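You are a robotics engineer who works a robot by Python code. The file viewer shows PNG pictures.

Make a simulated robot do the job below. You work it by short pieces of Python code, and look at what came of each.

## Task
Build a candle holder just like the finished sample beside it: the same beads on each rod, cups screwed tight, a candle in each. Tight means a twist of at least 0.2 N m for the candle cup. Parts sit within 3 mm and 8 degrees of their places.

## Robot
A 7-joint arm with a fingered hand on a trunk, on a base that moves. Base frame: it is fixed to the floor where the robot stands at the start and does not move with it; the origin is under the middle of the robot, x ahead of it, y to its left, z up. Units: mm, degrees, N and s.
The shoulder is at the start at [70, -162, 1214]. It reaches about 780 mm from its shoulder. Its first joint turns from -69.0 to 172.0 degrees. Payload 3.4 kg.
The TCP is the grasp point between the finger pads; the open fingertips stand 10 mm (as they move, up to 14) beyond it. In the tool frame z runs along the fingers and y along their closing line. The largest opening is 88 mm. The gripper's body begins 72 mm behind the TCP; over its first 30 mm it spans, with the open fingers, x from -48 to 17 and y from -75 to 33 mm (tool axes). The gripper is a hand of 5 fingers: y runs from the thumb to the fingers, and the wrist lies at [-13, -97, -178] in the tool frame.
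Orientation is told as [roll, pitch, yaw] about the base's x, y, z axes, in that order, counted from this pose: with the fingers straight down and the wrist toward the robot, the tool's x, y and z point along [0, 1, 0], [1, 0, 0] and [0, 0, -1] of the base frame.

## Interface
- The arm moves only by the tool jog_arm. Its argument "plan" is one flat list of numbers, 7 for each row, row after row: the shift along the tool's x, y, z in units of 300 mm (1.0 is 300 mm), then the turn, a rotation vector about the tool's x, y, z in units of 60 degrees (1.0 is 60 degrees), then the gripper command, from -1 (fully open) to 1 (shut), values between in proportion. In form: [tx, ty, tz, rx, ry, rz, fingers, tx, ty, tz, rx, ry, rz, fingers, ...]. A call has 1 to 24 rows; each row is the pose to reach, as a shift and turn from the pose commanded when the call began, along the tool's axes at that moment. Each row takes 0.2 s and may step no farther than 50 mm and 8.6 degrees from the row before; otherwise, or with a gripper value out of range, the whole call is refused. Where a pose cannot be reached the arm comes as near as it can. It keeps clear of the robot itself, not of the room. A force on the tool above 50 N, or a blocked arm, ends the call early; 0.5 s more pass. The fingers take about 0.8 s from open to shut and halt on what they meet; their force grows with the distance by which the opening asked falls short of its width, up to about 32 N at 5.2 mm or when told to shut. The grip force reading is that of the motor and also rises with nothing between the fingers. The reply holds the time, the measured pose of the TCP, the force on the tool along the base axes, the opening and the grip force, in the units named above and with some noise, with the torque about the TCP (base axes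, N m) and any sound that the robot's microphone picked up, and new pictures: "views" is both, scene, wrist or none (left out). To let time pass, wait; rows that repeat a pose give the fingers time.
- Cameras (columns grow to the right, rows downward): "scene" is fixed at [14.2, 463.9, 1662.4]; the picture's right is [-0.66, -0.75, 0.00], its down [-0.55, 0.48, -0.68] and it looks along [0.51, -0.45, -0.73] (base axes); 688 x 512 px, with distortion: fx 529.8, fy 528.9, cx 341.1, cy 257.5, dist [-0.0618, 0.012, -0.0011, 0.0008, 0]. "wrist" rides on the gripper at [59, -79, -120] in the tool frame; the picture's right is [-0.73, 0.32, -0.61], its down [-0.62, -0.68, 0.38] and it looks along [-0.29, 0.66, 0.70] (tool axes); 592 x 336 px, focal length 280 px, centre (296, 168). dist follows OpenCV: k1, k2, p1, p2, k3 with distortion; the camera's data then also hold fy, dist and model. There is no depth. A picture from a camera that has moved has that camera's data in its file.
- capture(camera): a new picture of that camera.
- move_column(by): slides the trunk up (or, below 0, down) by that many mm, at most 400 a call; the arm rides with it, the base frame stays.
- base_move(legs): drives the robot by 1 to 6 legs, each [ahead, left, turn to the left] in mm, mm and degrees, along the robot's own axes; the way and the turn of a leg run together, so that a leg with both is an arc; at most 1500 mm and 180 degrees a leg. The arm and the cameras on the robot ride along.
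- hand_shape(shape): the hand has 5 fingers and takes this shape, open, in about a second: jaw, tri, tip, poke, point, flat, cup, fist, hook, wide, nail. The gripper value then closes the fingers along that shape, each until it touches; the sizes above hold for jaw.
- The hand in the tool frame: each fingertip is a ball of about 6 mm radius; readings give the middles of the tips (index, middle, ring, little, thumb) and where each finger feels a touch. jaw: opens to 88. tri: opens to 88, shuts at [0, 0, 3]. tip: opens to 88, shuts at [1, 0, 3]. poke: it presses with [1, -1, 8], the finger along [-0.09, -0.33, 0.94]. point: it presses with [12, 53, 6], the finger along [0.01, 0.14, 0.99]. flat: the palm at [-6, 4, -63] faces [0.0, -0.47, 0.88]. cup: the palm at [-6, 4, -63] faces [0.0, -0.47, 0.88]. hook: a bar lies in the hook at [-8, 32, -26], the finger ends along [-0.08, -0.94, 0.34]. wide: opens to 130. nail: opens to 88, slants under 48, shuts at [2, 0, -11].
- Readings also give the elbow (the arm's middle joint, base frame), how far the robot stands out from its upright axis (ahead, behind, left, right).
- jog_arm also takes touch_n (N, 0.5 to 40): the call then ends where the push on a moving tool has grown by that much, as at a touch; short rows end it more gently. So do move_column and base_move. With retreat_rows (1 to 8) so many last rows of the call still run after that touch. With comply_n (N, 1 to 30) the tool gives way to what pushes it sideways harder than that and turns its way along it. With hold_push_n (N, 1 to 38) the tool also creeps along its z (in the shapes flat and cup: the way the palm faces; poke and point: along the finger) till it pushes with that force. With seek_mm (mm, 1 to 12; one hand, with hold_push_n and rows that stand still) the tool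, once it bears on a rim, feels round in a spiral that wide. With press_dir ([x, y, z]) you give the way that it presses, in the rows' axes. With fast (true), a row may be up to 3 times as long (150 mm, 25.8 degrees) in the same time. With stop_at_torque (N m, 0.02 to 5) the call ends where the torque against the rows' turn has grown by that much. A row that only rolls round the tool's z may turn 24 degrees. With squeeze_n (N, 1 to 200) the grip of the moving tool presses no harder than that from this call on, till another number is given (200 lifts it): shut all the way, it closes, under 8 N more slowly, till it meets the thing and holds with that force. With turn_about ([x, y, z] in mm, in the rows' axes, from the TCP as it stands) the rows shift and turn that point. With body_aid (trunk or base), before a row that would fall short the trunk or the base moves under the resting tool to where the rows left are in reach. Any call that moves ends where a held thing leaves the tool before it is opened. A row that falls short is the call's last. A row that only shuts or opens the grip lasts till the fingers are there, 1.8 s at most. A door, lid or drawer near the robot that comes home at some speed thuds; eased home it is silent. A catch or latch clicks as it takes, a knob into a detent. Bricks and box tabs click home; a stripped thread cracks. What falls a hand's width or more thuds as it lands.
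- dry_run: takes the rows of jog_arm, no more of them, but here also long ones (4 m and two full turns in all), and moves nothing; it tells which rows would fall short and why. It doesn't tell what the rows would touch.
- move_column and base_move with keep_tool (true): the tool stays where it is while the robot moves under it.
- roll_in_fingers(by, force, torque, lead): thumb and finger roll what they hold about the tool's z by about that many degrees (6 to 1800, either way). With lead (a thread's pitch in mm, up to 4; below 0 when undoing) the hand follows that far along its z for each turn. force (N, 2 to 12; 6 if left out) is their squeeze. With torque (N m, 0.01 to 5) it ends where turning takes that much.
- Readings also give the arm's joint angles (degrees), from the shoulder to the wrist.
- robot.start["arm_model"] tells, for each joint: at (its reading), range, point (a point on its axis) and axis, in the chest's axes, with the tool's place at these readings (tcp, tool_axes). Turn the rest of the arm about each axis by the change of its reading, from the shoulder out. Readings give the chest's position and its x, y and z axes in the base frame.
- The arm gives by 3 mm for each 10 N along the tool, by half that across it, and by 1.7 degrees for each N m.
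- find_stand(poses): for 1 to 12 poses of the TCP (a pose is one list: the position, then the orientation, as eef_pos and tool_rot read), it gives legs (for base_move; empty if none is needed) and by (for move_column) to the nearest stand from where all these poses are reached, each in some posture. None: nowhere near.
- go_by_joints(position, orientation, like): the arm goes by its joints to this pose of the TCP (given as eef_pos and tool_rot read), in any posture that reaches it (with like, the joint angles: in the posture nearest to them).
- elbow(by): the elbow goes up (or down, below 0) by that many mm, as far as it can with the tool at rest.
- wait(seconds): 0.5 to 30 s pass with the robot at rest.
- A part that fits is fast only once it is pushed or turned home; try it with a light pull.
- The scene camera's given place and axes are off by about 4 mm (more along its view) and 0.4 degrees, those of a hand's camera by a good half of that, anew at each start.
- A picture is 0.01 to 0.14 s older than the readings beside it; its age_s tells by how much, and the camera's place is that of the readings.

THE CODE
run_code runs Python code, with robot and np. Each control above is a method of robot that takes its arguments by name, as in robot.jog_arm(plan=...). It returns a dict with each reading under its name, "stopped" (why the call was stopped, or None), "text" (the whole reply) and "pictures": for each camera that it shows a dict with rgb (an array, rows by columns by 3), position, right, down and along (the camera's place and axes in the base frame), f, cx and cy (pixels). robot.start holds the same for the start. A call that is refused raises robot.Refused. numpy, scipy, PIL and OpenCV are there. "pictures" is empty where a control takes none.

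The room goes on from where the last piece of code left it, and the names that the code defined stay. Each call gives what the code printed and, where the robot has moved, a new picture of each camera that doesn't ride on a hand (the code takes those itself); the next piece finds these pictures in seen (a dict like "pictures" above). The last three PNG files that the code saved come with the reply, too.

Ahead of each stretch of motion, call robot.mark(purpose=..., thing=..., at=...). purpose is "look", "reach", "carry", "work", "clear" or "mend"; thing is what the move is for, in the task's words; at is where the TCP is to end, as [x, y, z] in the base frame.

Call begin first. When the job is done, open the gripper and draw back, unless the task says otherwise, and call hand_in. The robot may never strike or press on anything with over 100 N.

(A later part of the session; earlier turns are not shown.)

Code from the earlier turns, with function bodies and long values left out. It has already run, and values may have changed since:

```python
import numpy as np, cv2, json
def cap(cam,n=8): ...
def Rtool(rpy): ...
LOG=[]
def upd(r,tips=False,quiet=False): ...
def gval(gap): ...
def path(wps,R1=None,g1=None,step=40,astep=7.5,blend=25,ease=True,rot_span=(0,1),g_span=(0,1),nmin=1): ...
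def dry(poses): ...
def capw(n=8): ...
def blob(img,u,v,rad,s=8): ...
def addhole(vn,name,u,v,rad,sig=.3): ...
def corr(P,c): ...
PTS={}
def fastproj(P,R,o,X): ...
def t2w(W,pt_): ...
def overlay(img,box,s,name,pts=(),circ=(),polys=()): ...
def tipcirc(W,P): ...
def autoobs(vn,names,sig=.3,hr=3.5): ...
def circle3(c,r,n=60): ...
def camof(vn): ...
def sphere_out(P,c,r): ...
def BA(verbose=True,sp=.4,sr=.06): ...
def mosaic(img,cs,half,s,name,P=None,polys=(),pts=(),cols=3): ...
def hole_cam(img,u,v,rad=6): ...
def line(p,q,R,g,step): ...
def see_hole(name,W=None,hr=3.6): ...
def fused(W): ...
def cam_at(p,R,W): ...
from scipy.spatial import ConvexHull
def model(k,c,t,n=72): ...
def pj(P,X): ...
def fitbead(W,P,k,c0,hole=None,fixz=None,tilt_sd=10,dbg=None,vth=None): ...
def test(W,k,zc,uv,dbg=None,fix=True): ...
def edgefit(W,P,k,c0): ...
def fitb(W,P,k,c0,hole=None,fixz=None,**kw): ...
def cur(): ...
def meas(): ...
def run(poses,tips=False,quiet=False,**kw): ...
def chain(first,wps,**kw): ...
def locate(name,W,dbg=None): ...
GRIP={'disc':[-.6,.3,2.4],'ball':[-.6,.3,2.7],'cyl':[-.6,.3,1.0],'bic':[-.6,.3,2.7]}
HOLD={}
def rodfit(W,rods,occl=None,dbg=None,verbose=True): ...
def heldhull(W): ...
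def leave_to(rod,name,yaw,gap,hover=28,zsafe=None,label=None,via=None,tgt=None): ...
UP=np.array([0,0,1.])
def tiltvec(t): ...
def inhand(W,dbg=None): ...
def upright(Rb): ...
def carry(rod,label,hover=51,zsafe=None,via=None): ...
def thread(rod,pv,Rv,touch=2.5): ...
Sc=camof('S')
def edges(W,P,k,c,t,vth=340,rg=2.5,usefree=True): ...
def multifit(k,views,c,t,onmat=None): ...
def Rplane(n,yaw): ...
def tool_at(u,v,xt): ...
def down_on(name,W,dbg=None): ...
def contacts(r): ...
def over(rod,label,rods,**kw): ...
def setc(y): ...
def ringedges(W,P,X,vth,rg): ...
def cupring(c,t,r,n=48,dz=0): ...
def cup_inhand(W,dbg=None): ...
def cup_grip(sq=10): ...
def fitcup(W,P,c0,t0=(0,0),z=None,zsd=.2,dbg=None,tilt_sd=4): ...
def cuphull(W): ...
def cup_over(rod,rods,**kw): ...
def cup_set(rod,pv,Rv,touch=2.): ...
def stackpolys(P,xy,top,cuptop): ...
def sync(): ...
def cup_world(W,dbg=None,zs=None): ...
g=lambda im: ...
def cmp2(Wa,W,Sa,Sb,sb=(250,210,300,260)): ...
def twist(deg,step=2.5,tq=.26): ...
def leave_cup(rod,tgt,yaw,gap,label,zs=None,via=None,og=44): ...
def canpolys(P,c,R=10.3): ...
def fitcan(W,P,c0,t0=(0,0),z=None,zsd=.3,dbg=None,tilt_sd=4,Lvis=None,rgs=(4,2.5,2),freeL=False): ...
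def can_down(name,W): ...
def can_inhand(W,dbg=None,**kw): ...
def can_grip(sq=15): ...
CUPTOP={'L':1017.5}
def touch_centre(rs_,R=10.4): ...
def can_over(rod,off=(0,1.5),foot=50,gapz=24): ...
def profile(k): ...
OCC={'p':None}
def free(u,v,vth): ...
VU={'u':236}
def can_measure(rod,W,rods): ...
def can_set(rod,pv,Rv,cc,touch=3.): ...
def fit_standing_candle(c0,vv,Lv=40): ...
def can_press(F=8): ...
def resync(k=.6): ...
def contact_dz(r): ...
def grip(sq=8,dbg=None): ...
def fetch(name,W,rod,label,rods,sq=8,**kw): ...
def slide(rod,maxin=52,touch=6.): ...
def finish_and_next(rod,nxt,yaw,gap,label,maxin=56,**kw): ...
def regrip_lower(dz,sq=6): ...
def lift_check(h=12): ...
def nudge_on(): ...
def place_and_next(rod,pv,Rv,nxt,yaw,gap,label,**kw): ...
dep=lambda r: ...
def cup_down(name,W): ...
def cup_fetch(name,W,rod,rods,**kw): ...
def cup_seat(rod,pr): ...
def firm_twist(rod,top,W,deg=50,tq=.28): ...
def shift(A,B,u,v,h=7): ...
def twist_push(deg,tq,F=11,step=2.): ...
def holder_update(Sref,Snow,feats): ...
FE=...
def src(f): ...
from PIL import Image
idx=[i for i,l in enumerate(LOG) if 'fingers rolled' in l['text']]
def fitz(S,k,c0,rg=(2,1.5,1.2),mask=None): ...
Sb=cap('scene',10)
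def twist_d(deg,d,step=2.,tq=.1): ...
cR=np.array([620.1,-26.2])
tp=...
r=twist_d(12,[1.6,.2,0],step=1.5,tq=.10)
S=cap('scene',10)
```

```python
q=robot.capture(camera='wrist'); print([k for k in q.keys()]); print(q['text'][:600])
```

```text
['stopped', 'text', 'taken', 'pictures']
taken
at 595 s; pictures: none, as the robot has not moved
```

```python
r=robot.wait(seconds=.5); upd(r,True); print(r['text'][:330])
```

```text
t=595.5 pos=[620.0, -24.0, 1033.9] rot=[0.3, -0.3, 2.6] F=[-0.4, -0.6, 0.6] T=[-0.01, -0.07, 0.29] gap=19.7 grip=28.1 q=[100, 38, -112, 53, 98, -46, 14] stop=None
   | mean force: [0.42, -0.42, -0.09]
   | fingertips: [[7.2, 17.5, 2.5], [-6.7, 18.5, 3.1], [-21.2, -3.4, -55.1], [-31.0, -5.5, -58.8], [-2.1, -16.3, 2.3]]
   | touch: [[4.5, 15.1, 3.1], [-6.1, 16.1, 2.8], -, -, [-1.5, -11.9, 1.8]]
time: 595.5
eef_pos: [620.0, -24.0, 1033.9]
tool_rot: [0.3, -0.3, 2.6]
wrist_force: [-0.4, -0.6, 0.6]
mean force: [0.42, -0.42, -0.09]
ft_torque: [-0.01, -0.07, 0.29]
finger_gap: 19.7
grip_force: 28.1
shape: tri
fingertips: [[7.2, 17.5, 2.5], [-6.7, 18.5, 3.1], [-21.2, -3.4, -55.1], [-31.0, -5.5, -58.8], [-2.1, -16.3, 2.3]]
touc
at 596 s; pictures: scene
```

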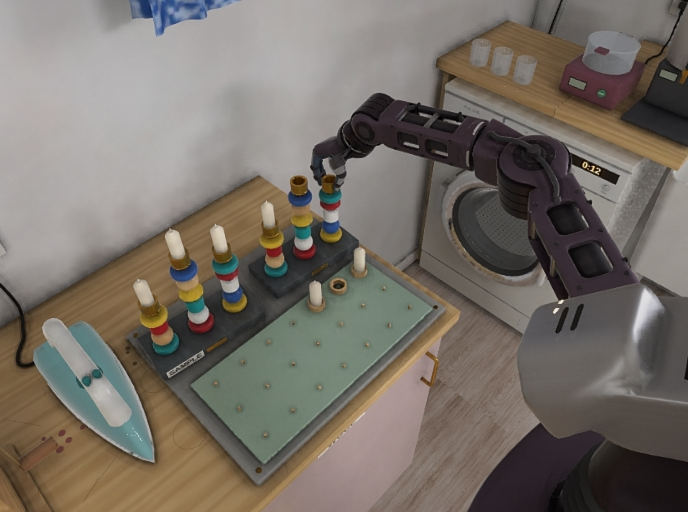

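```python
print(PTS['can3'],PTS['can1'],GRIP['can'])
c3=PTS['can3']
r=leave_cup('R',[c3[0],c3[1],985.],30,42,'a candle for the right cup',zs=1070,og=46)
W=capw(8); pf,Rf=fused(W)
c,t,q=fitcan(W,cam_at(pf,Rf,W),PTS['can3'],Lvis=45,tilt_sd=1.5,dbg='a.png'); print(c.round(1),t.round(1),q)
```

```text
[518.1 -11.9 947.8] [509.2 103.4 947.6] [-0.3, 0.3, -17.0]
released: gap 46.1 [] None
t=599.2 pos=[516.0, -9.9, 985.7] rot=[-0.3, 0.0, 29.4] F=[-0.8, -0.3, 0.0] T=[0.04, -0.02, 0.02] gap=41.3 grip=0.0 q=[97, 57, -109, 83, 99, -41, -7] stop=None
   | joints allow a turn about the tool's z of: [120.0, -50.0]
   meas-cmd [-2.1  2.   0.7] [-0.26 -0.15 -0.6 ]
[518.5 -11.4 947.8] [-0.4  0.2] (43, 0.12, 65.0)
at 599 s; pictures: scene, a.png
```

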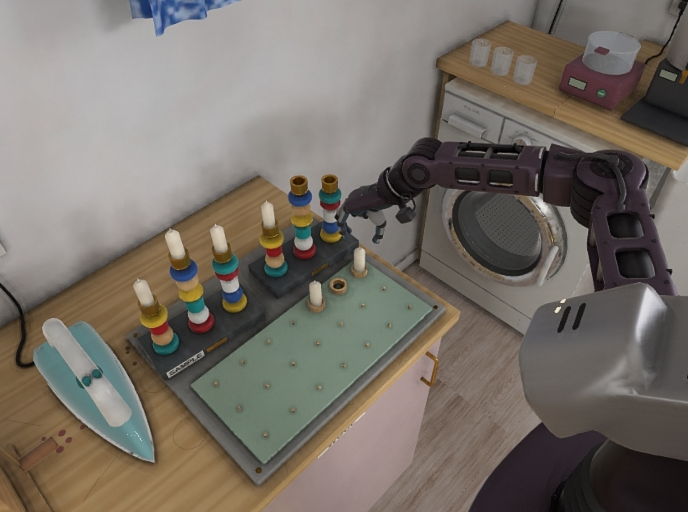

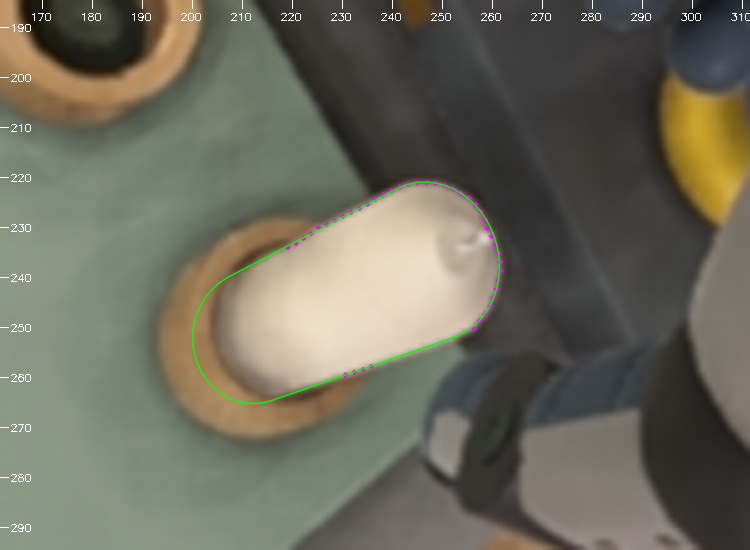

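```python
for l in LOG[idx[0]+8:idx[0]+22]:
    print(l['time'],l['eef_pos'],l['tool_rot'],l['wrist_force'],l['finger_gap'],l['grip_force'],l['touch'] if 'touch' in l else None)
r=can_down('can3',W)
```

```text
197.7 [511.5, 47.8, 985.0] [-0.1, 0.2, 29.3] [0.5, -0.1, 0.0] 82.0 0.1 None
200.4 [510.5, 45.9, 932.6] [0.0, 0.2, 29.3] [-0.5, 0.5, 0.2] 33.7 0.0 None
201.9 [510.4, 45.8, 932.7] [-0.1, 0.2, 29.3] [-0.1, 0.6, 0.6] 17.9 9.3 None
203.0 [510.4, 45.7, 932.7] [-0.1, 0.2, 29.3] [0.3, 0.2, 0.1] 30.3 0.0 None
204.9 [510.1, 46.0, 933.1] [-0.1, 0.2, 29.3] [1.4, 0.7, 0.5] 16.6 10.0 [[6.1, 11.0, 3.0], [-4.9, 12.2, 5.7], None, None, [0.9, -7.3, 0.9]]
207.8 [607.6, 115.9, 1089.0] [0.3, 0.1, 14.3] [0.6, -0.2, 0.3] 16.6 7.7 [[6.4, 11.3, 3.7], [-6.0, 11.3, 3.2], None, None, [0.2, -7.4, 1.9]]
212.2 [610.3, 117.6, 1052.7] [1.1, 0.6, 14.3] [-0.1, 0.2, -0.6] 17.4 3.1 [[5.1, 11.9, 3.2], [-5.7, 11.3, 3.2], None, None, [-0.2, -8.3, 2.3]]
213.2 [610.4, 117.8, 1052.7] [1.1, 0.6, 14.3] [0.3, 0.0, -0.7] 15.4 16.9 [[5.2, 10.8, 3.9], [-6.6, 10.3, 4.2], None, None, [-0.1, -6.8, 2.1]]
214.9 [608.1, 117.9, 1051.3] [1.0, 0.3, 14.3] [0.1, -0.9, 7.0] 14.9 17.2 [[5.4, 10.4, 2.9], [-4.1, 11.1, 6.2], None, None, [-0.1, -8.2, 2.6]]
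217.6 [611.4, 117.2, 1051.7] [1.0, 0.3, 14.3] [0.7, -0.2, 0.0] 32.7 0.0 None
221.2 [366.4, 328.3, 921.7] [0.2, 0.1, 29.5] [-0.6, 0.1, -0.1] 57.1 0.1 None
224.3 [360.3, 323.7, 892.1] [0.2, 0.0, 29.5] [0.4, 0.9, 1.2] 56.9 0.0 [None, [-10.0, 34.4, 10.7], None, None, None]
227.0 [362.2, 325.3, 891.5] [0.2, 0.1, 29.5] [1.7, 0.8, 0.3] 36.8 8.3 [[7.3, 20.3, 2.2], [-7.3, 20.9, 3.9], None, None, [1.3, -20.7, 3.7]]
232.1 [614.5, 47.7, 1105.2] [-0.7, -0.7, 14.8] [-0.6, 0.6, 0.4] 36.7 8.0 [[7.5, 20.4, 3.3], [-5.6, 19.8, 2.3], None, None, [1.0, -21.1, 2.5]]
candle [518.5 -11.4 947.8] [-0.4  0.2] (43, 0.12, 65.0) delta [  2.7  -1.5 -55. ]
t=601.8 pos=[519.8, -13.1, 931.2] rot=[-0.2, 0.3, 29.5] F=[-0.4, 0.2, 0.1] T=[0.0, 0.04, 0.05] gap=33.4 grip=0.1 q=[91, 55, -111, 78, 102, -34, -11] stop=None
   | fingertips: [[7.5, 22.5, 3.5], [-7.2, 21.5, 2.5], [-20.9, -5.8, -46.4], [-31.2, -7.8, -51.8], [-0.3, -23.0, 2.2]]
   | joints allow a turn about the tool's z of: [0.0, -50.0]
   meas-cmd [-1.   0.3  1.2] [-0.32  0.16 -0.5 ]
pre [517.6 -11.9 947.8] [-0.1 -0.2] (44, 0.1, 65.0) in tool [  2.56  -0.82 -16.48]
at 602 s; pictures: scene, a.png
```

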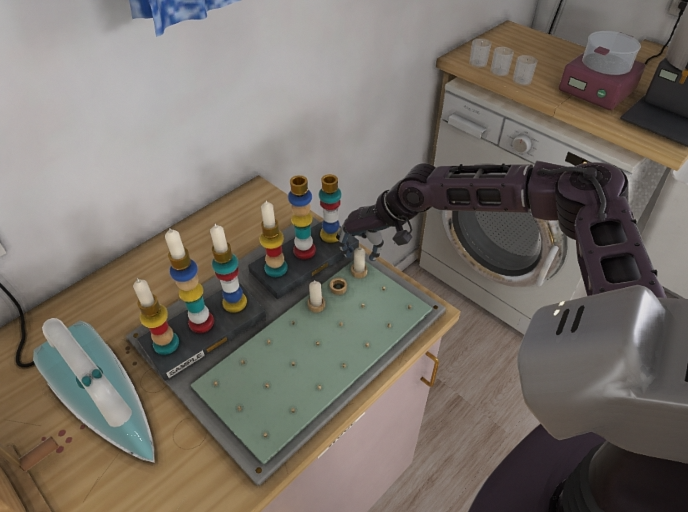

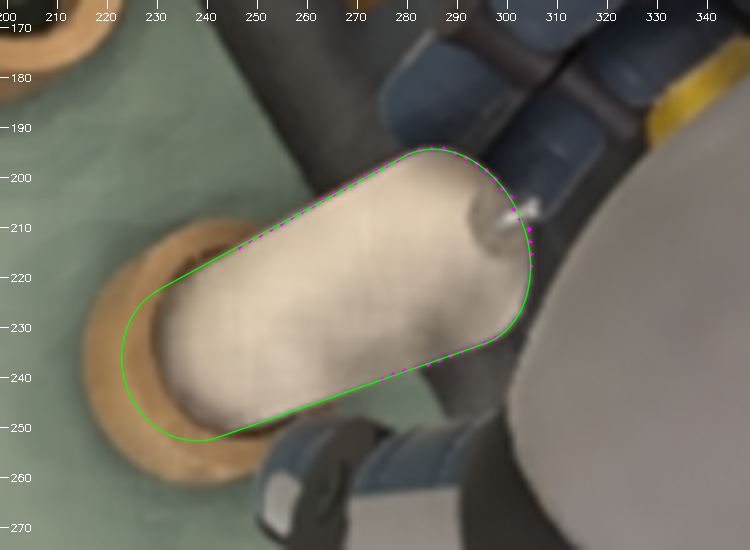

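```python
p,Rm=cur(); d=Rm@np.r_[HOLD['pre'][:2]-[-.1,1.],0]*.9; tp=p+d; print(d)
robot.mark(purpose='reach',thing='a candle for the right cup',at=[float(x) for x in tp])
r=run([(p+d*.7,Rm,gval(30)),(tp,Rm,gval(27)),(tp,Rm,gval(24)),(tp,Rm,gval(20.5))]+[(tp,Rm,gval(15.5))]*3,squeeze_n=20,tips=True)
HOLD['pre']=np.r_[0,1.2,HOLD['pre'][2]]
W=capw(8); can_inhand(W,'a.png',Lvis=45)
```

```text
[-2.61957887e+00  1.25474259e+00  2.10404856e-18]
t=604.3 pos=[516.9, -11.8, 930.0] rot=[-0.1, 0.1, 29.4] F=[-0.6, 0.6, 0.7] T=[0.0, -0.03, 0.0] gap=17.1 grip=12.6 q=[92, 55, -112, 80, 101, -34, -10] stop=None
   | mean force: [0.02, 0.19, 0.32]
   | fingertips: [[6.9, 14.4, 2.3], [-7.6, 15.0, 2.1], [-21.2, -4.5, -52.8], [-30.7, -6.3, -58.2], [1.5, -11.7, 0.9]]
   | touch: [[4.4, 11.4, 3.1], [-6.6, 12.3, 2.2], -, -, [-0.5, -7.6, 1.3]]
   | joints allow a turn about the tool's z of: [0.0, -50.0]
   meas-cmd [-1.3  0.4 -0. ] [-0.14  0.04 -0.6 ]
candle in hand [ -2.03   2.06 -16.48] lean xy deg [-0.5  3.3] foot [-1.5 -1.7 48.4] (29, 0.19, 65.0)
at 604 s; pictures: scene, a.png
```

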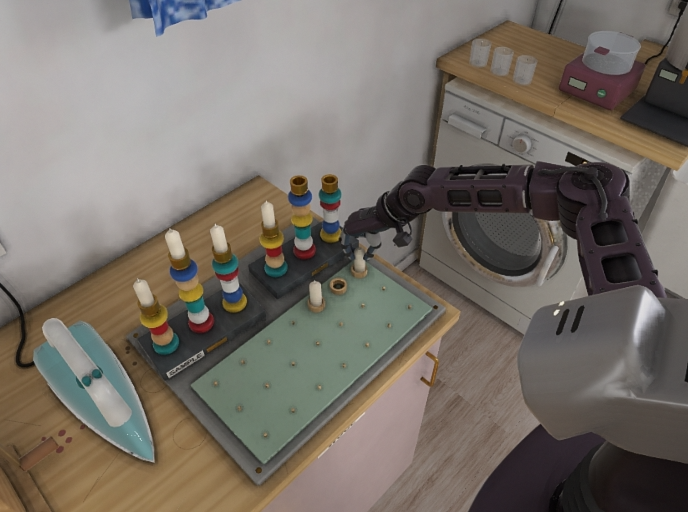

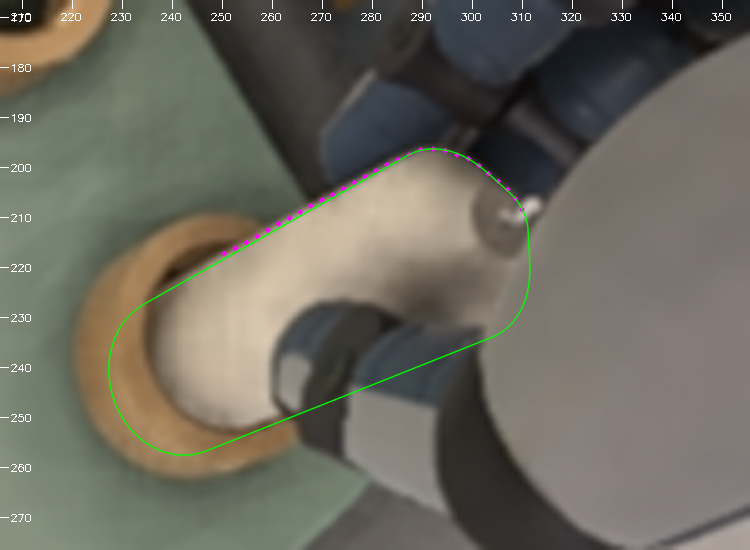

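```python
HOLD['pre']=np.r_[-.8,1.6,-17.7]; HOLD['ct']=HOLD['pre'].copy(); HOLD['ax']=np.array([0,0,-1.])
r=can_over('R',off=(-.5,1.),foot=47)
W=capw(10); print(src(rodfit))
pv,Rv,cc=can_measure('R',W,'MR'); print(pv,fused(W)[0])
```

```text
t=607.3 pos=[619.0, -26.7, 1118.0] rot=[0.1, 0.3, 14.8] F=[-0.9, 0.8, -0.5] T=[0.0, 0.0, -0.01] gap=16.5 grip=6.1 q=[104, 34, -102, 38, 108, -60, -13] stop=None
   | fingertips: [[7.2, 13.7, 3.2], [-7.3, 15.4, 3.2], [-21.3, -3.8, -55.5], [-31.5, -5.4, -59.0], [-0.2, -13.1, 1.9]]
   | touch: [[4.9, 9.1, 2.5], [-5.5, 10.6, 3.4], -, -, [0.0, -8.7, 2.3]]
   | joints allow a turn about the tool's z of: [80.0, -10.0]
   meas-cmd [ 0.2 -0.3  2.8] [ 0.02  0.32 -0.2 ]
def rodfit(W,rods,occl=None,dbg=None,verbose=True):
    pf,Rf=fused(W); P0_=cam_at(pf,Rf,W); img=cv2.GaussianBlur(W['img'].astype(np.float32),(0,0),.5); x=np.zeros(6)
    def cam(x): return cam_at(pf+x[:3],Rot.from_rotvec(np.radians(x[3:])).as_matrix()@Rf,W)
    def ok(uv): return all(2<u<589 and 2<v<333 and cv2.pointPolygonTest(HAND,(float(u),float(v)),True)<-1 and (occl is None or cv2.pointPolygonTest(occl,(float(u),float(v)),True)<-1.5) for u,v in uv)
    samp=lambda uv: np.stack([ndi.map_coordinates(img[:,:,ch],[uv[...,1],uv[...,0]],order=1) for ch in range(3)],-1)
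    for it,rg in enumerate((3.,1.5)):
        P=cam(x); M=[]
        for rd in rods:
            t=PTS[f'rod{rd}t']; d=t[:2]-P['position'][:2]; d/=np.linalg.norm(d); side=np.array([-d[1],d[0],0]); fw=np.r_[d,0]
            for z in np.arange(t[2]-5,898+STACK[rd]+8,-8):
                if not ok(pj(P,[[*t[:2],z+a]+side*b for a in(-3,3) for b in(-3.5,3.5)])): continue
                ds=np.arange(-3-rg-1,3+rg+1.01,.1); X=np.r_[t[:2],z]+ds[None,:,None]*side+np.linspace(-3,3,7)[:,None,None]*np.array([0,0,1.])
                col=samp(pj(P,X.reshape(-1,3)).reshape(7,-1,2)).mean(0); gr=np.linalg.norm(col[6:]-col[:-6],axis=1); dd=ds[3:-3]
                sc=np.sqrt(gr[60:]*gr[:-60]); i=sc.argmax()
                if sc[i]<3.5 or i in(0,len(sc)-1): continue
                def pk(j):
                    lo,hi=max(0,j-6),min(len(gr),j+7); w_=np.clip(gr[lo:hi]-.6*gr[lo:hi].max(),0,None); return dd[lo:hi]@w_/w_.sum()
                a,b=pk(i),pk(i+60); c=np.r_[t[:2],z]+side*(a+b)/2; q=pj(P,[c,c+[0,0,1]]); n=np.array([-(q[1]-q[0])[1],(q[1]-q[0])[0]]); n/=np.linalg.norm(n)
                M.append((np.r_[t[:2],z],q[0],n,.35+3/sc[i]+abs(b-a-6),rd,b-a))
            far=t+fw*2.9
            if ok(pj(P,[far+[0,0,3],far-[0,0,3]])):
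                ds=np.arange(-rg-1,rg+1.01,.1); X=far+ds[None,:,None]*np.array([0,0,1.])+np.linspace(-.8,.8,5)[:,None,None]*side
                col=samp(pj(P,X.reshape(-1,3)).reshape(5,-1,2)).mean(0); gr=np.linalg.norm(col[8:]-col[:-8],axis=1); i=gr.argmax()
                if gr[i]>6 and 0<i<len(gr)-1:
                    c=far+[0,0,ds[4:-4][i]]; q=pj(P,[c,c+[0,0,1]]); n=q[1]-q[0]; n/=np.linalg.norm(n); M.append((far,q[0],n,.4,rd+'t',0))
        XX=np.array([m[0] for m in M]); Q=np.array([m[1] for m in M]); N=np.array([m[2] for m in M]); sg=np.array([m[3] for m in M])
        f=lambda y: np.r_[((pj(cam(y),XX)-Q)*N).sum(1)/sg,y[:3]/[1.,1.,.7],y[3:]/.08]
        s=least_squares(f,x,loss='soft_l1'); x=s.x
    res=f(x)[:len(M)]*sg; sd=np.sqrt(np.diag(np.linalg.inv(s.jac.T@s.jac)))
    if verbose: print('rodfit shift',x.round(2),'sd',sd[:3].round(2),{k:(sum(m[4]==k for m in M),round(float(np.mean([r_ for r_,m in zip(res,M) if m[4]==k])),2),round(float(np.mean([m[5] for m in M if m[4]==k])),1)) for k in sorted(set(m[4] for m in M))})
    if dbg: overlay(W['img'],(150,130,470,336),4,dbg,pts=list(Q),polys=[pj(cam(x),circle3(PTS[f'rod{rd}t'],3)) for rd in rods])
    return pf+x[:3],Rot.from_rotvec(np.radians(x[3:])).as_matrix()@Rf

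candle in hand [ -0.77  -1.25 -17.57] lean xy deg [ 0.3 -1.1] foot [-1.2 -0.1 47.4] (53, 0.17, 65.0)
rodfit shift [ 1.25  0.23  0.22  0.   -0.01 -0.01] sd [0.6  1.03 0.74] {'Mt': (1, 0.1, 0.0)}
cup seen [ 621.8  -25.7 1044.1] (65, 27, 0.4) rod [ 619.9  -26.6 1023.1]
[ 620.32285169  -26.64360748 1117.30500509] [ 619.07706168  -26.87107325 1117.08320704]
at 607 s; pictures: scene, a.png
```

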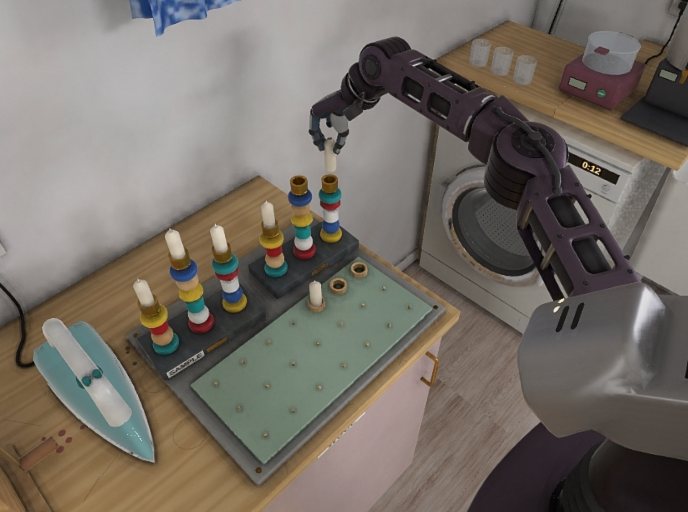

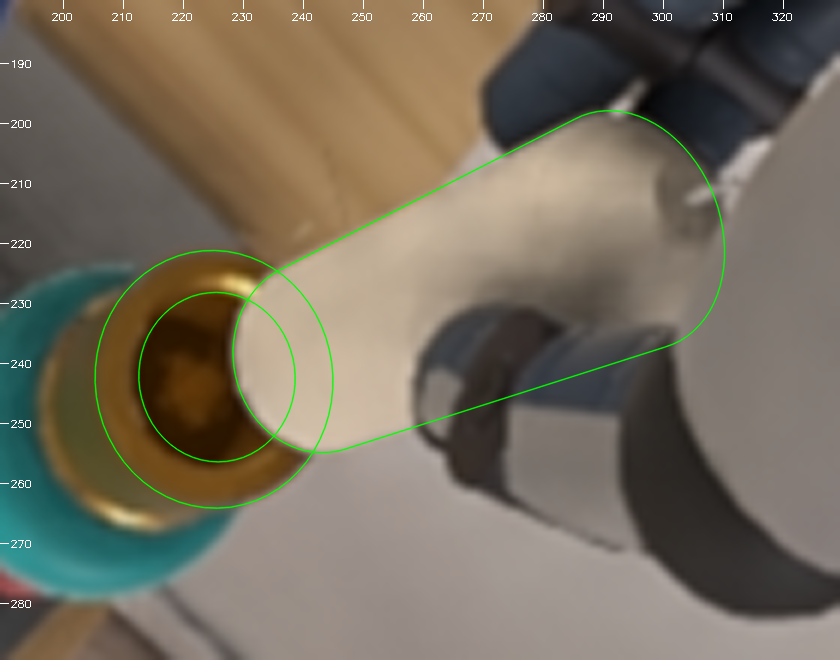

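```python
r=can_set('R',pv,Rv,cc-[.3,.4,0])
```

```text
foot to mouth [  1.39   1.7  -25.75] turn [0. 0. 0.]
t=611.4 pos=[621.1, -24.3, 1076.1] rot=[0.0, 0.3, 14.8] F=[0.4, 0.4, 1.4] T=[0.0, 0.01, 0.02] gap=16.6 grip=7.4 q=[101, 35, -105, 42, 109, -54, -11] stop=stopped in row 17: the force on the tool changed by as much as was asked; the commanded pose now lies on the row's line, as far along as the tool got
   | fingertips: [[7.2, 13.7, 3.2], [-8.0, 14.3, 2.4], [-21.3, -3.8, -55.5], [-31.5, -5.4, -59.0], [0.7, -13.5, 1.8]]
   | touch: [[5.5, 9.3, 2.4], [-5.9, 10.8, 3.1], -, -, [1.2, -9.4, 1.9]]
   | joints allow a turn about the tool's z of: [80.0, -10.0]
   | stopped in row 17: the force on the tool changed by as much as was asked; the commanded pose now lies on the row's line, as far along as the tool got
   meas-cmd [0.9 0.4 0. ] [-0.08  0.29 -0.2 ]
depth 15.5
at 611 s; pictures: scene, a.png
```

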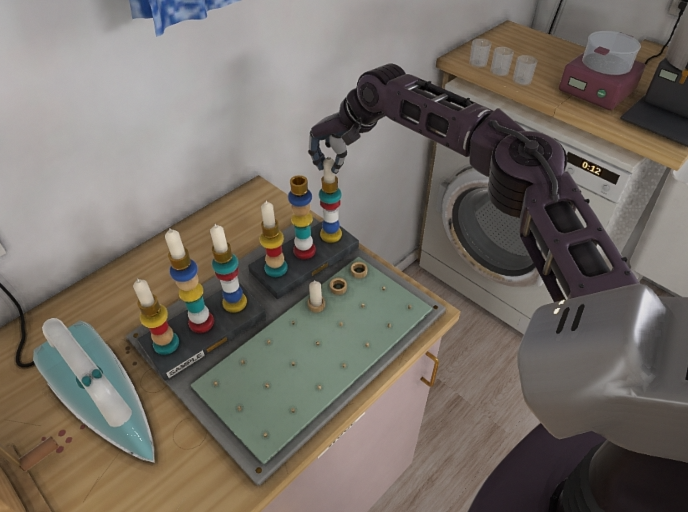

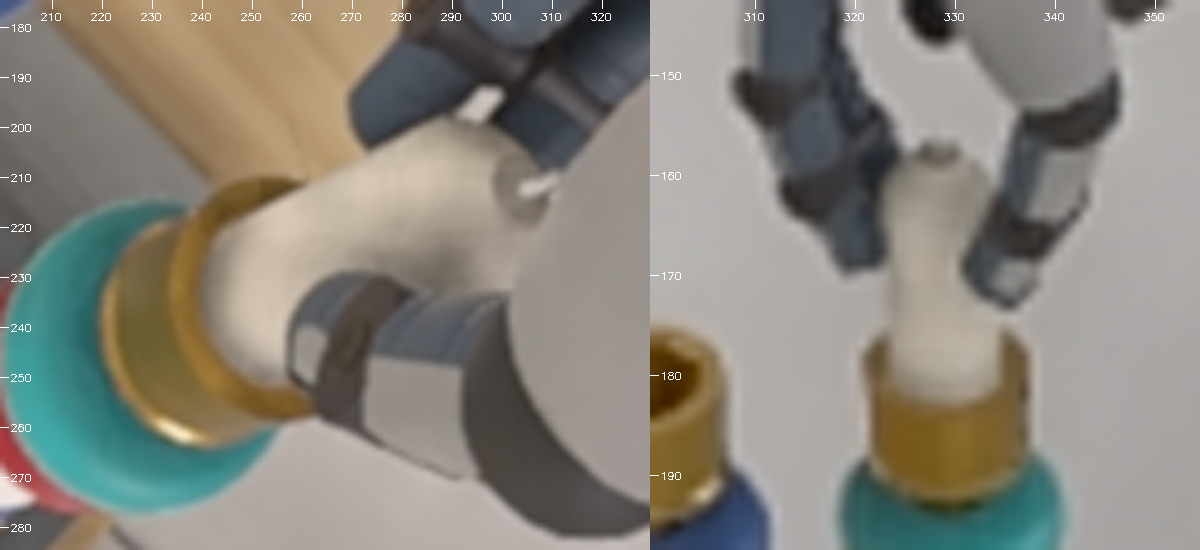

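```python
Sb=cap('scene',10)
r=can_press(6)
S=cap('scene',10)
print([np.round(shift(Sb['img'],S['img'],u_,v_),1) for (u_,v_,z_) in FE])
```

```text
t=614.0 pos=[619.4, -25.0, 1073.5] rot=[0.0, 0.1, 14.7] F=[1.1, -0.7, 6.0] T=[-0.01, -0.06, 0.0] gap=14.9 grip=17.0 q=[101, 36, -105, 43, 109, -54, -11] stop=None
   | mean force: [0.26, -0.05, 4.63]
   | fingertips: [[7.7, 12.0, 2.6], [-8.3, 13.5, 3.0], [-20.5, -4.1, -54.1], [-31.0, -4.9, -59.6], [0.7, -11.3, 1.5]]
   | touch: [[4.8, 10.3, 3.3], [-6.8, 10.9, 3.0], -, -, [-0.1, -7.5, 2.6]]
   | joints allow a turn about the tool's z of: [80.0, -10.0]
   meas-cmd [0. 0. 0.] [-0.03  0.1  -0.3 ]
sank 2.6
[array([0., 0., 1.]), array([0., 0., 1.]), array([0., 0., 1.]), array([0., 0., 1.]), array([0., 0., 1.]), array([0., 0., 1.]), array([0., 0., 1.]), array([0., 0., 1.]), array([0., 0., 1.]), array([0., 0., 1.]), array([0., 0., 1.])]
at 614 s; pictures: scene
```

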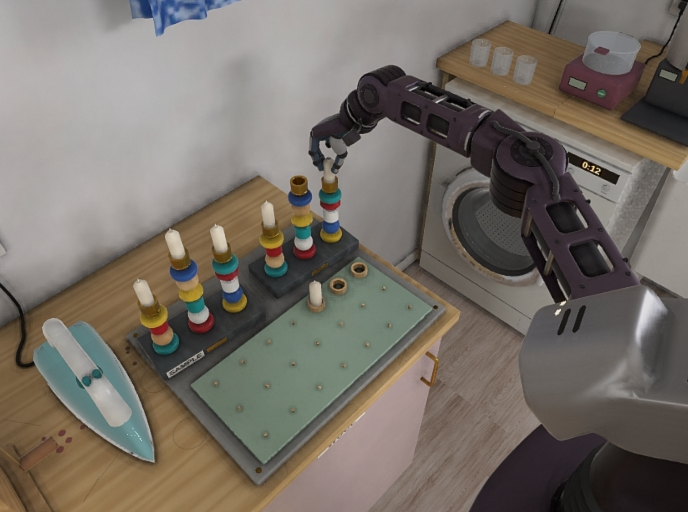

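```python
c1=PTS['can1']
r=leave_cup('R',[c1[0],c1[1],985.],30,42,'the last candle, for the middle cup',zs=1124,og=34,via=[[540,0,1120]])
W=capw(8); pf,Rf=fused(W)
c,t,q=fitcan(W,cam_at(pf,Rf,W),PTS['can1'],Lvis=45,tilt_sd=1.5,dbg='a.png'); print(c.round(1),t.round(1),q)
S=cap('scene',10); print('R candle',fit_standing_candle(np.r_[620.1,-26.4,1093.5],[(S,Sc,False)]).round(1))
```

```text
released: gap 35.8 [] None
t=618.9 pos=[512.0, 105.2, 982.6] rot=[-0.2, 0.0, 29.5] F=[0.0, -0.5, -0.1] T=[-0.03, 0.01, 0.02] gap=42.0 grip=0.1 q=[101, 46, -115, 93, 82, -38, 24] stop=None
   | joints allow a turn about the tool's z of: [120.0, -70.0]
   meas-cmd [ 2.8  1.8 -2.4] [-0.17 -0.1  -0.5 ]
[508.9 103.9 947.6] [-0.2  0.1] (43, 0.06, 65.0)
R candle [ 620.4  -26.  1092. ]
at 619 s; pictures: scene, a.png
```

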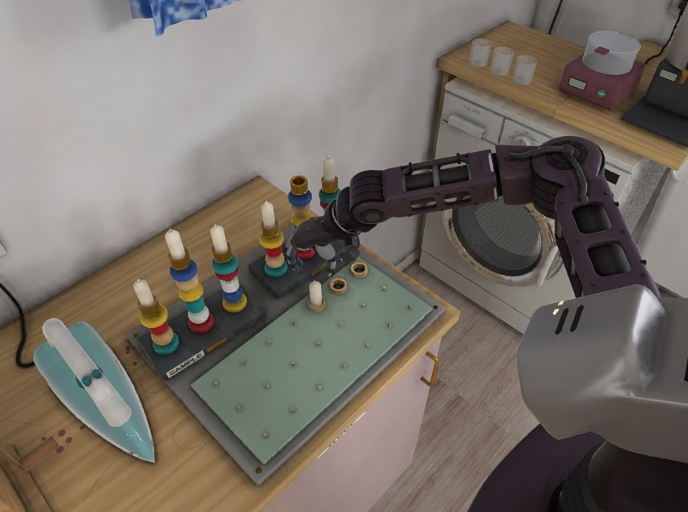

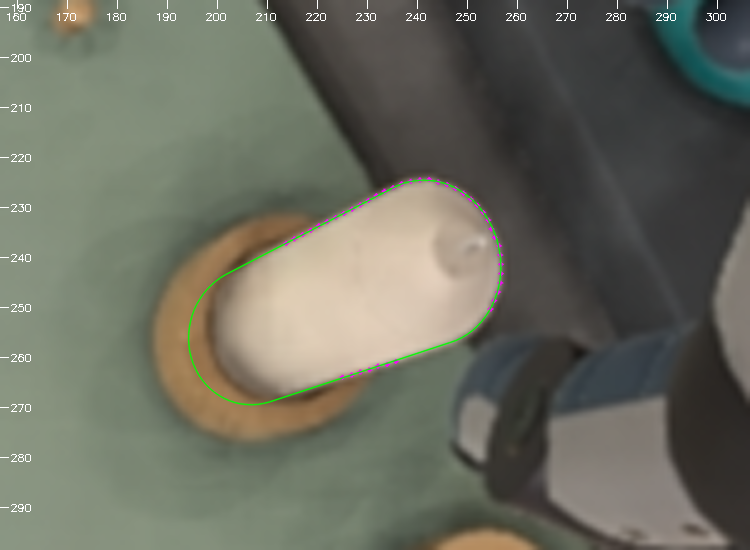

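```python
G0=list(GRIP['can']); p,Rm=cur()
GRIP['can']=np.array([-.1,.8,-17.])-Rf.T@(.5*(pf-p))
r=can_down('can1',W); GRIP['can']=G0
```

```text
candle [508.9 103.9 947.6] [-0.2  0.1] (43, 0.06, 65.0) delta [ -2.6  -1.  -53.3]
t=621.6 pos=[508.8, 103.4, 929.9] rot=[-0.2, 0.0, 29.5] F=[0.4, 0.3, -0.7] T=[0.04, 0.01, 0.04] gap=32.4 grip=0.0 q=[95, 45, -117, 91, 76, -32, 27] stop=None
   | fingertips: [[7.2, 22.1, 3.3], [-7.6, 22.4, 3.4], [-20.7, -6.0, -46.3], [-30.6, -6.8, -51.8], [0.5, -22.6, 1.8]]
   | joints allow a turn about the tool's z of: [120.0, 0.0]
   meas-cmd [ 2.2  1.  -1.8] [-0.17 -0.1  -0.5 ]
pre [508.8 103.2 947.7] [0.4 0.1] (38, 0.14, 65.0) in tool [  0.68   0.4  -18.75]
at 622 s; pictures: scene, a.png
```

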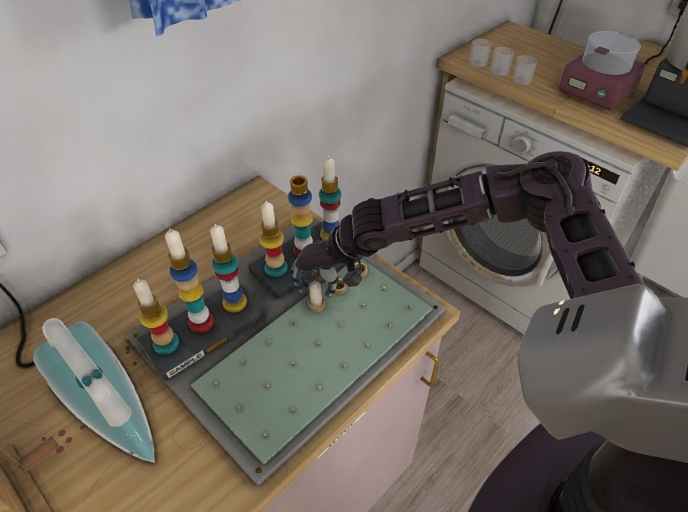

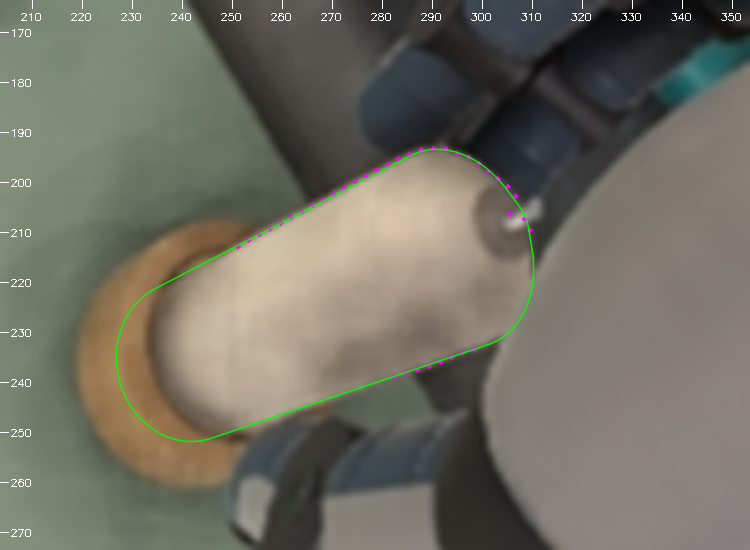

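```python
resync(.8); p,Rm=cur(); tp=p+Rm@np.array([.4,-.2,0])
robot.mark(purpose='reach',thing='the last candle, for the middle cup',at=[float(x) for x in tp])
r=run([(tp,Rm,gval(25)),(tp,Rm,gval(20.5))]+[(tp,Rm,gval(15.5))]*3,squeeze_n=20,tips=True)
W=capw(8); pf,Rf=fused(W); HOLD['pre']=np.r_[0,1.,-(947.7-pf[2])]
can_inhand(W,'a.png',Lvis=45)
```

```text
t=623.6 pos=[507.7, 103.4, 929.1] rot=[-0.2, -0.1, 29.5] F=[-0.4, -0.2, 1.1] T=[-0.01, 0.01, -0.03] gap=17.0 grip=8.9 q=[95, 45, -117, 91, 75, -32, 28] stop=None
   | mean force: [-0.03, 0.17, 0.47]
   | fingertips: [[7.1, 14.0, 2.9], [-7.9, 15.0, 3.3], [-21.7, -5.3, -54.2], [-31.3, -5.4, -58.7], [-0.7, -11.5, 1.5]]
   | touch: [[5.1, 10.7, 3.1], [-5.0, 11.5, 2.9], -, -, [0.2, -8.0, 2.0]]
   | joints allow a turn about the tool's z of: [120.0, 0.0]
   meas-cmd [-0.3 -0.  -1.2] [ 0.01 -0.11 -0.1 ]
candle in hand [ -0.73   2.49 -18.18] lean xy deg [2.8 4.8] foot [-3.9 -3.  46.5] (28, 0.23, 65.0)
at 624 s; pictures: scene, a.png
```

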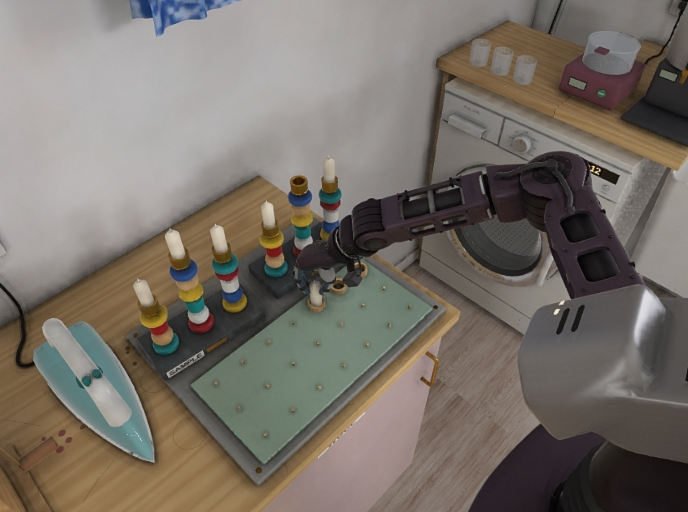

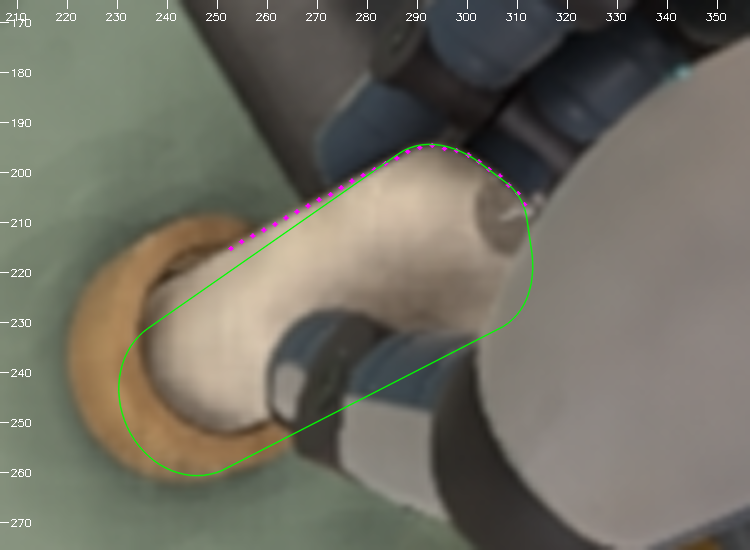

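```python
HOLD['pre']=np.r_[-.7,.5,-18.3]; HOLD['ct']=HOLD['pre'].copy(); HOLD['ax']=np.array([0,0,-1.])
r=can_over('M',off=(-1.,-.5),foot=46.5)
W=capw(10)
VU['u']=254; can_inhand(W,None,freeL=False,tilt_sd=2)
pv,Rv=fused(W); P=cam_at(pv,Rv,W); X,a=model('can',pv+Rv@HOLD['ct'],np.degrees(np.cross(UP,Rv@HOLD['ax']))[:2]); uv=pj(P,X); hull=uv[ConvexHull(uv).vertices].astype(np.float32)
OCC['p']=hull; cc,t,q=fitcup(W,P,np.r_[PTS['rodMt'][:2],CUPTOP['M']],tilt_sd=.3); OCC['p']=None; VU['u']=236
print('cup seen',cc.round(1),q,'tcp',pv.round(1))
overlay(W['img'],(190,180,330,290),6,'a.png',polys=[pj(P,circle3(cc,15.5)),pj(P,circle3(cc,10.2)),np.vstack([hull,hull[:1]])]);
```

```text
t=627.1 pos=[619.3, 44.7, 1149.1] rot=[0.2, 0.6, 15.2] F=[0.7, 0.0, -0.1] T=[-0.02, 0.0, 0.03] gap=17.1 grip=7.5 q=[108, 29, -103, 44, 104, -62, -1] stop=None
   | fingertips: [[7.1, 14.0, 2.9], [-6.6, 15.3, 3.0], [-20.5, -4.5, -54.6], [-31.3, -5.4, -58.7], [1.1, -12.3, 1.8]]
   | touch: [[4.5, 11.5, 3.2], [-5.5, 11.9, 3.0], -, -, [-0.1, -8.2, 2.5]]
   | joints allow a turn about the tool's z of: [70.0, -20.0]
   meas-cmd [-0.4  0.4  0.1] [0.04 0.63 0.2 ]
candle in hand [ -0.84   1.22 -18.33] lean xy deg [0.3 1. ] foot [-1.2  0.1 46.7] (56, 0.12, 65.0)
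cup seen [ 620.6   44.1 1078.4] (65, 29, 0.35) tcp [ 620.3   44.2 1149.6]
at 627 s; pictures: scene, a.png
```

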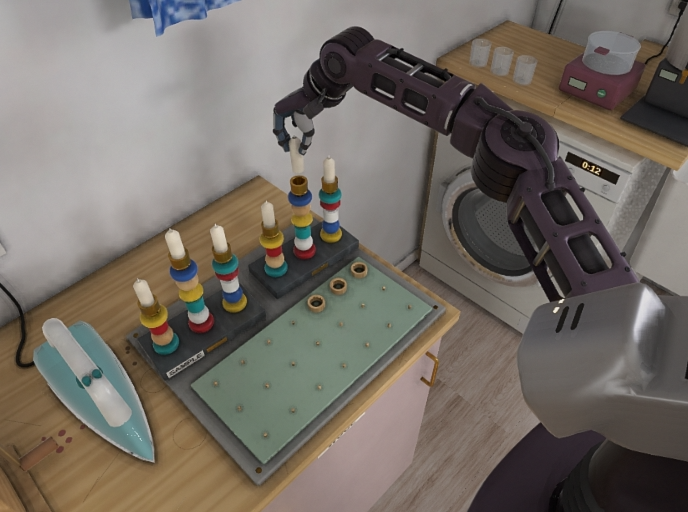

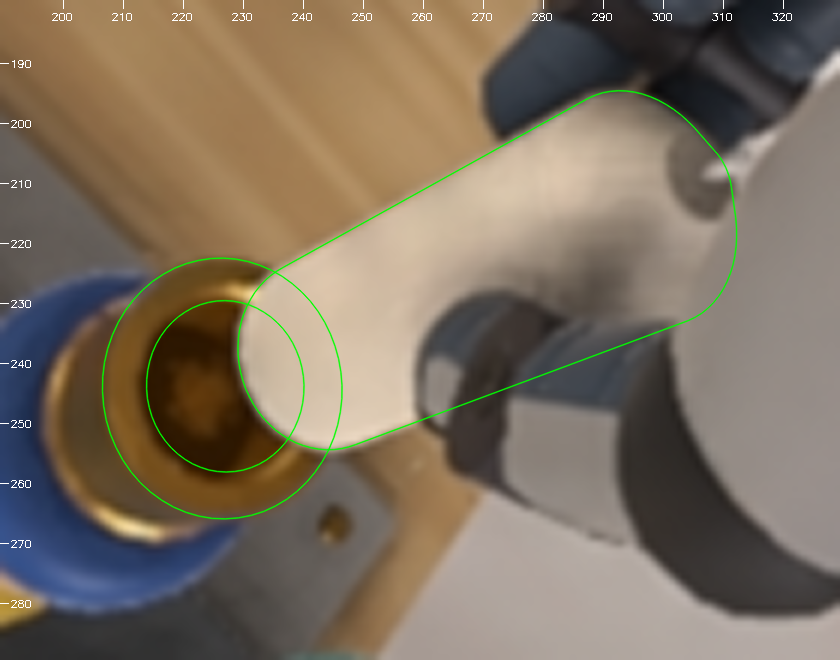

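```python
r=can_set('M',pv,Rv,cc-[.3,.3,0])
```

```text
foot to mouth [ -1.06   0.26 -24.55] turn [ 0.3 -1.2 -0. ]
t=631.1 pos=[618.5, 43.7, 1108.6] rot=[-0.1, -0.8, 14.7] F=[0.0, 0.0, 0.8] T=[-0.01, -0.02, 0.04] gap=16.3 grip=6.0 q=[105, 33, -106, 53, 101, -54, 5] stop=stopped in row 17: the force on the tool changed by as much as was asked; the commanded pose now lies on the row's line, as far along as the tool got
   | fingertips: [[7.1, 14.0, 2.9], [-6.6, 15.3, 3.0], [-20.5, -4.5, -54.6], [-31.3, -5.4, -58.7], [1.1, -12.3, 1.8]]
   | touch: [[5.0, 10.7, 2.8], [-5.3, 12.5, 3.6], -, -, [1.1, -8.1, 1.9]]
   | joints allow a turn about the tool's z of: [80.0, -30.0]
   | stopped in row 17: the force on the tool changed by as much as was asked; the commanded pose now lies on the row's line, as far along as the tool got
   meas-cmd [-0.1 -0.9  0. ] [-0.23  0.36 -0.3 ]
depth 16.5
at 631 s; pictures: scene, a.png
```

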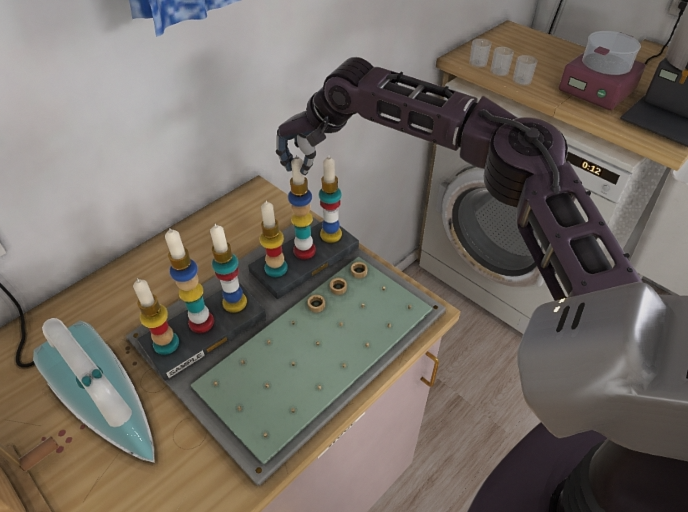

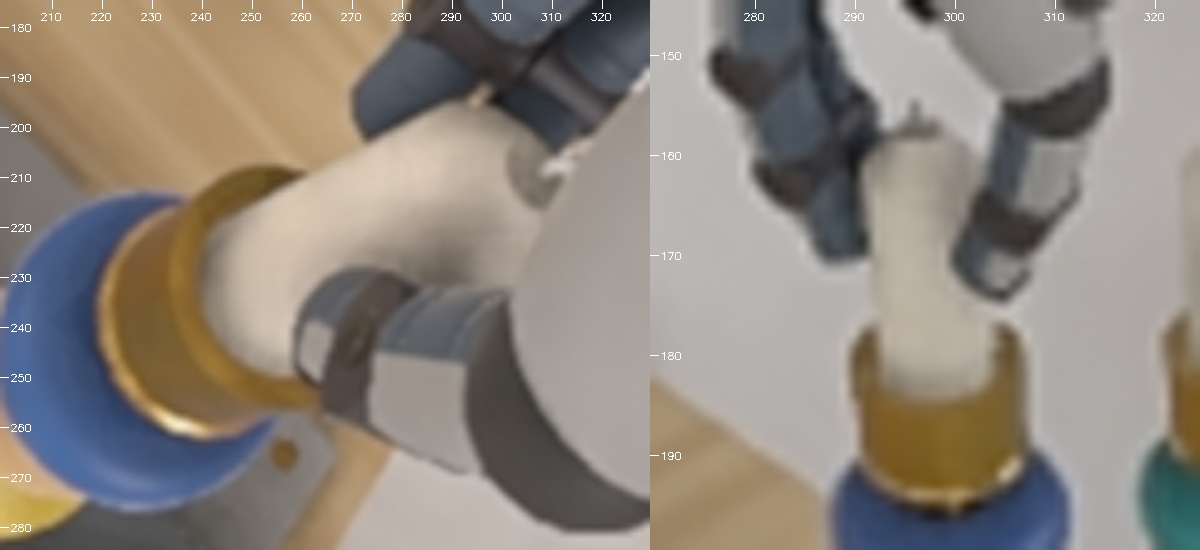

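```python
r=can_press(6)
S=cap('scene',10)
print([np.round(shift(Sb['img'],S['img'],u_,v_),1) for (u_,v_,z_) in FE])
```

```text
t=633.7 pos=[618.8, 43.0, 1107.2] rot=[-0.3, -1.2, 14.6] F=[0.2, -0.1, 6.2] T=[0.02, -0.04, 0.01] gap=14.7 grip=14.6 q=[105, 33, -106, 53, 101, -54, 5] stop=None
   | mean force: [-0.05, 0.1, 4.61]
   | fingertips: [[7.9, 12.9, 2.8], [-7.3, 15.0, 2.8], [-20.5, -4.5, -54.6], [-31.3, -5.4, -58.7], [1.8, -10.6, 2.3]]
   | touch: [[6.2, 10.2, 3.6], [-5.1, 12.1, 4.8], -, -, [2.1, -5.8, 2.2]]
   | joints allow a turn about the tool's z of: [80.0, -20.0]
   meas-cmd [0. 0. 0.] [-0.32 -0.08 -0.41]
sank 1.4
[array([0., 0., 1.]), array([0., 0., 1.]), array([0., 0., 1.]), array([0.2, 0. , 1. ]), array([0., 0., 1.]), array([0., 0., 1.]), array([0., 0., 1.]), array([0., 0., 1.]), array([0., 0., 1.]), array([0., 0., 1.]), array([0., 0., 1.])]
at 634 s; pictures: scene
```

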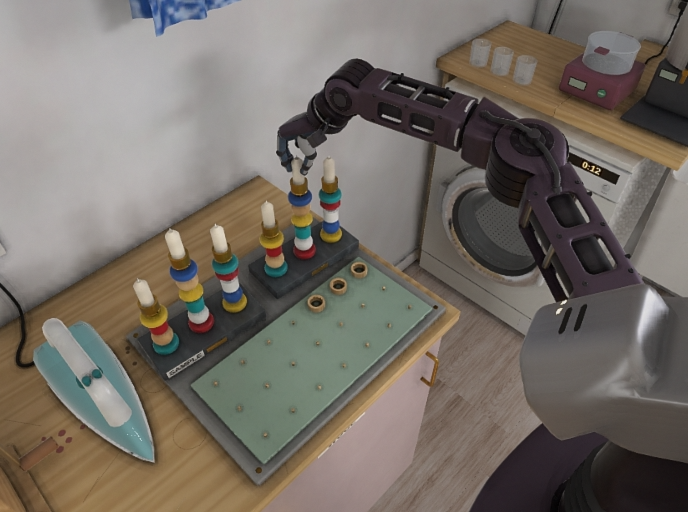

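```python
p,Rm=cur(); end=[440.,-25.,1150.]
robot.mark(purpose='clear',thing='the finished candle holder',at=end)
r=run([(p,Rm,gval(36))]*3,quiet=True,squeeze_n=15); print(r['finger_gap'],r['stopped'])
if r['finger_gap']>30:
    ps=path([[p[0],p[1],1166],[545,20,1166],end],Rtool([0,0,15]),-1.,blend=20,step=36,rot_span=(.3,.9),g_span=(.3,.9))
    r=run(ps,tips=True)
W=capw(10); S=cap('scene',14)
Image.fromarray(np.clip(W['img'],0,255).astype(np.uint8)).resize((1184,672),Image.LANCZOS).save('w.png')
overlay(g(S['img']),(115,140,385,380),4,'a.png');
```

```text
35.4 None
t=638.9 pos=[440.1, -23.3, 1146.9] rot=[0.1, 0.3, 14.8] F=[0.0, -0.1, 0.0] T=[0.02, 0.03, 0.02] gap=82.7 grip=0.1 q=[124, 68, -109, 104, 92, -65, 21] stop=None
   | fingertips: [[7.3, 48.6, 2.6], [-6.9, 49.9, 3.5], [-20.6, -6.0, -46.2], [-30.2, -5.7, -51.6], [0.0, -50.0, 1.1]]
   | joints allow a turn about the tool's z of: [80.0, -60.0]
   meas-cmd [ 0.1  1.7 -3.1] [ 0.02  0.32 -0.2 ]
at 639 s; pictures: scene, w.png, a.png
```

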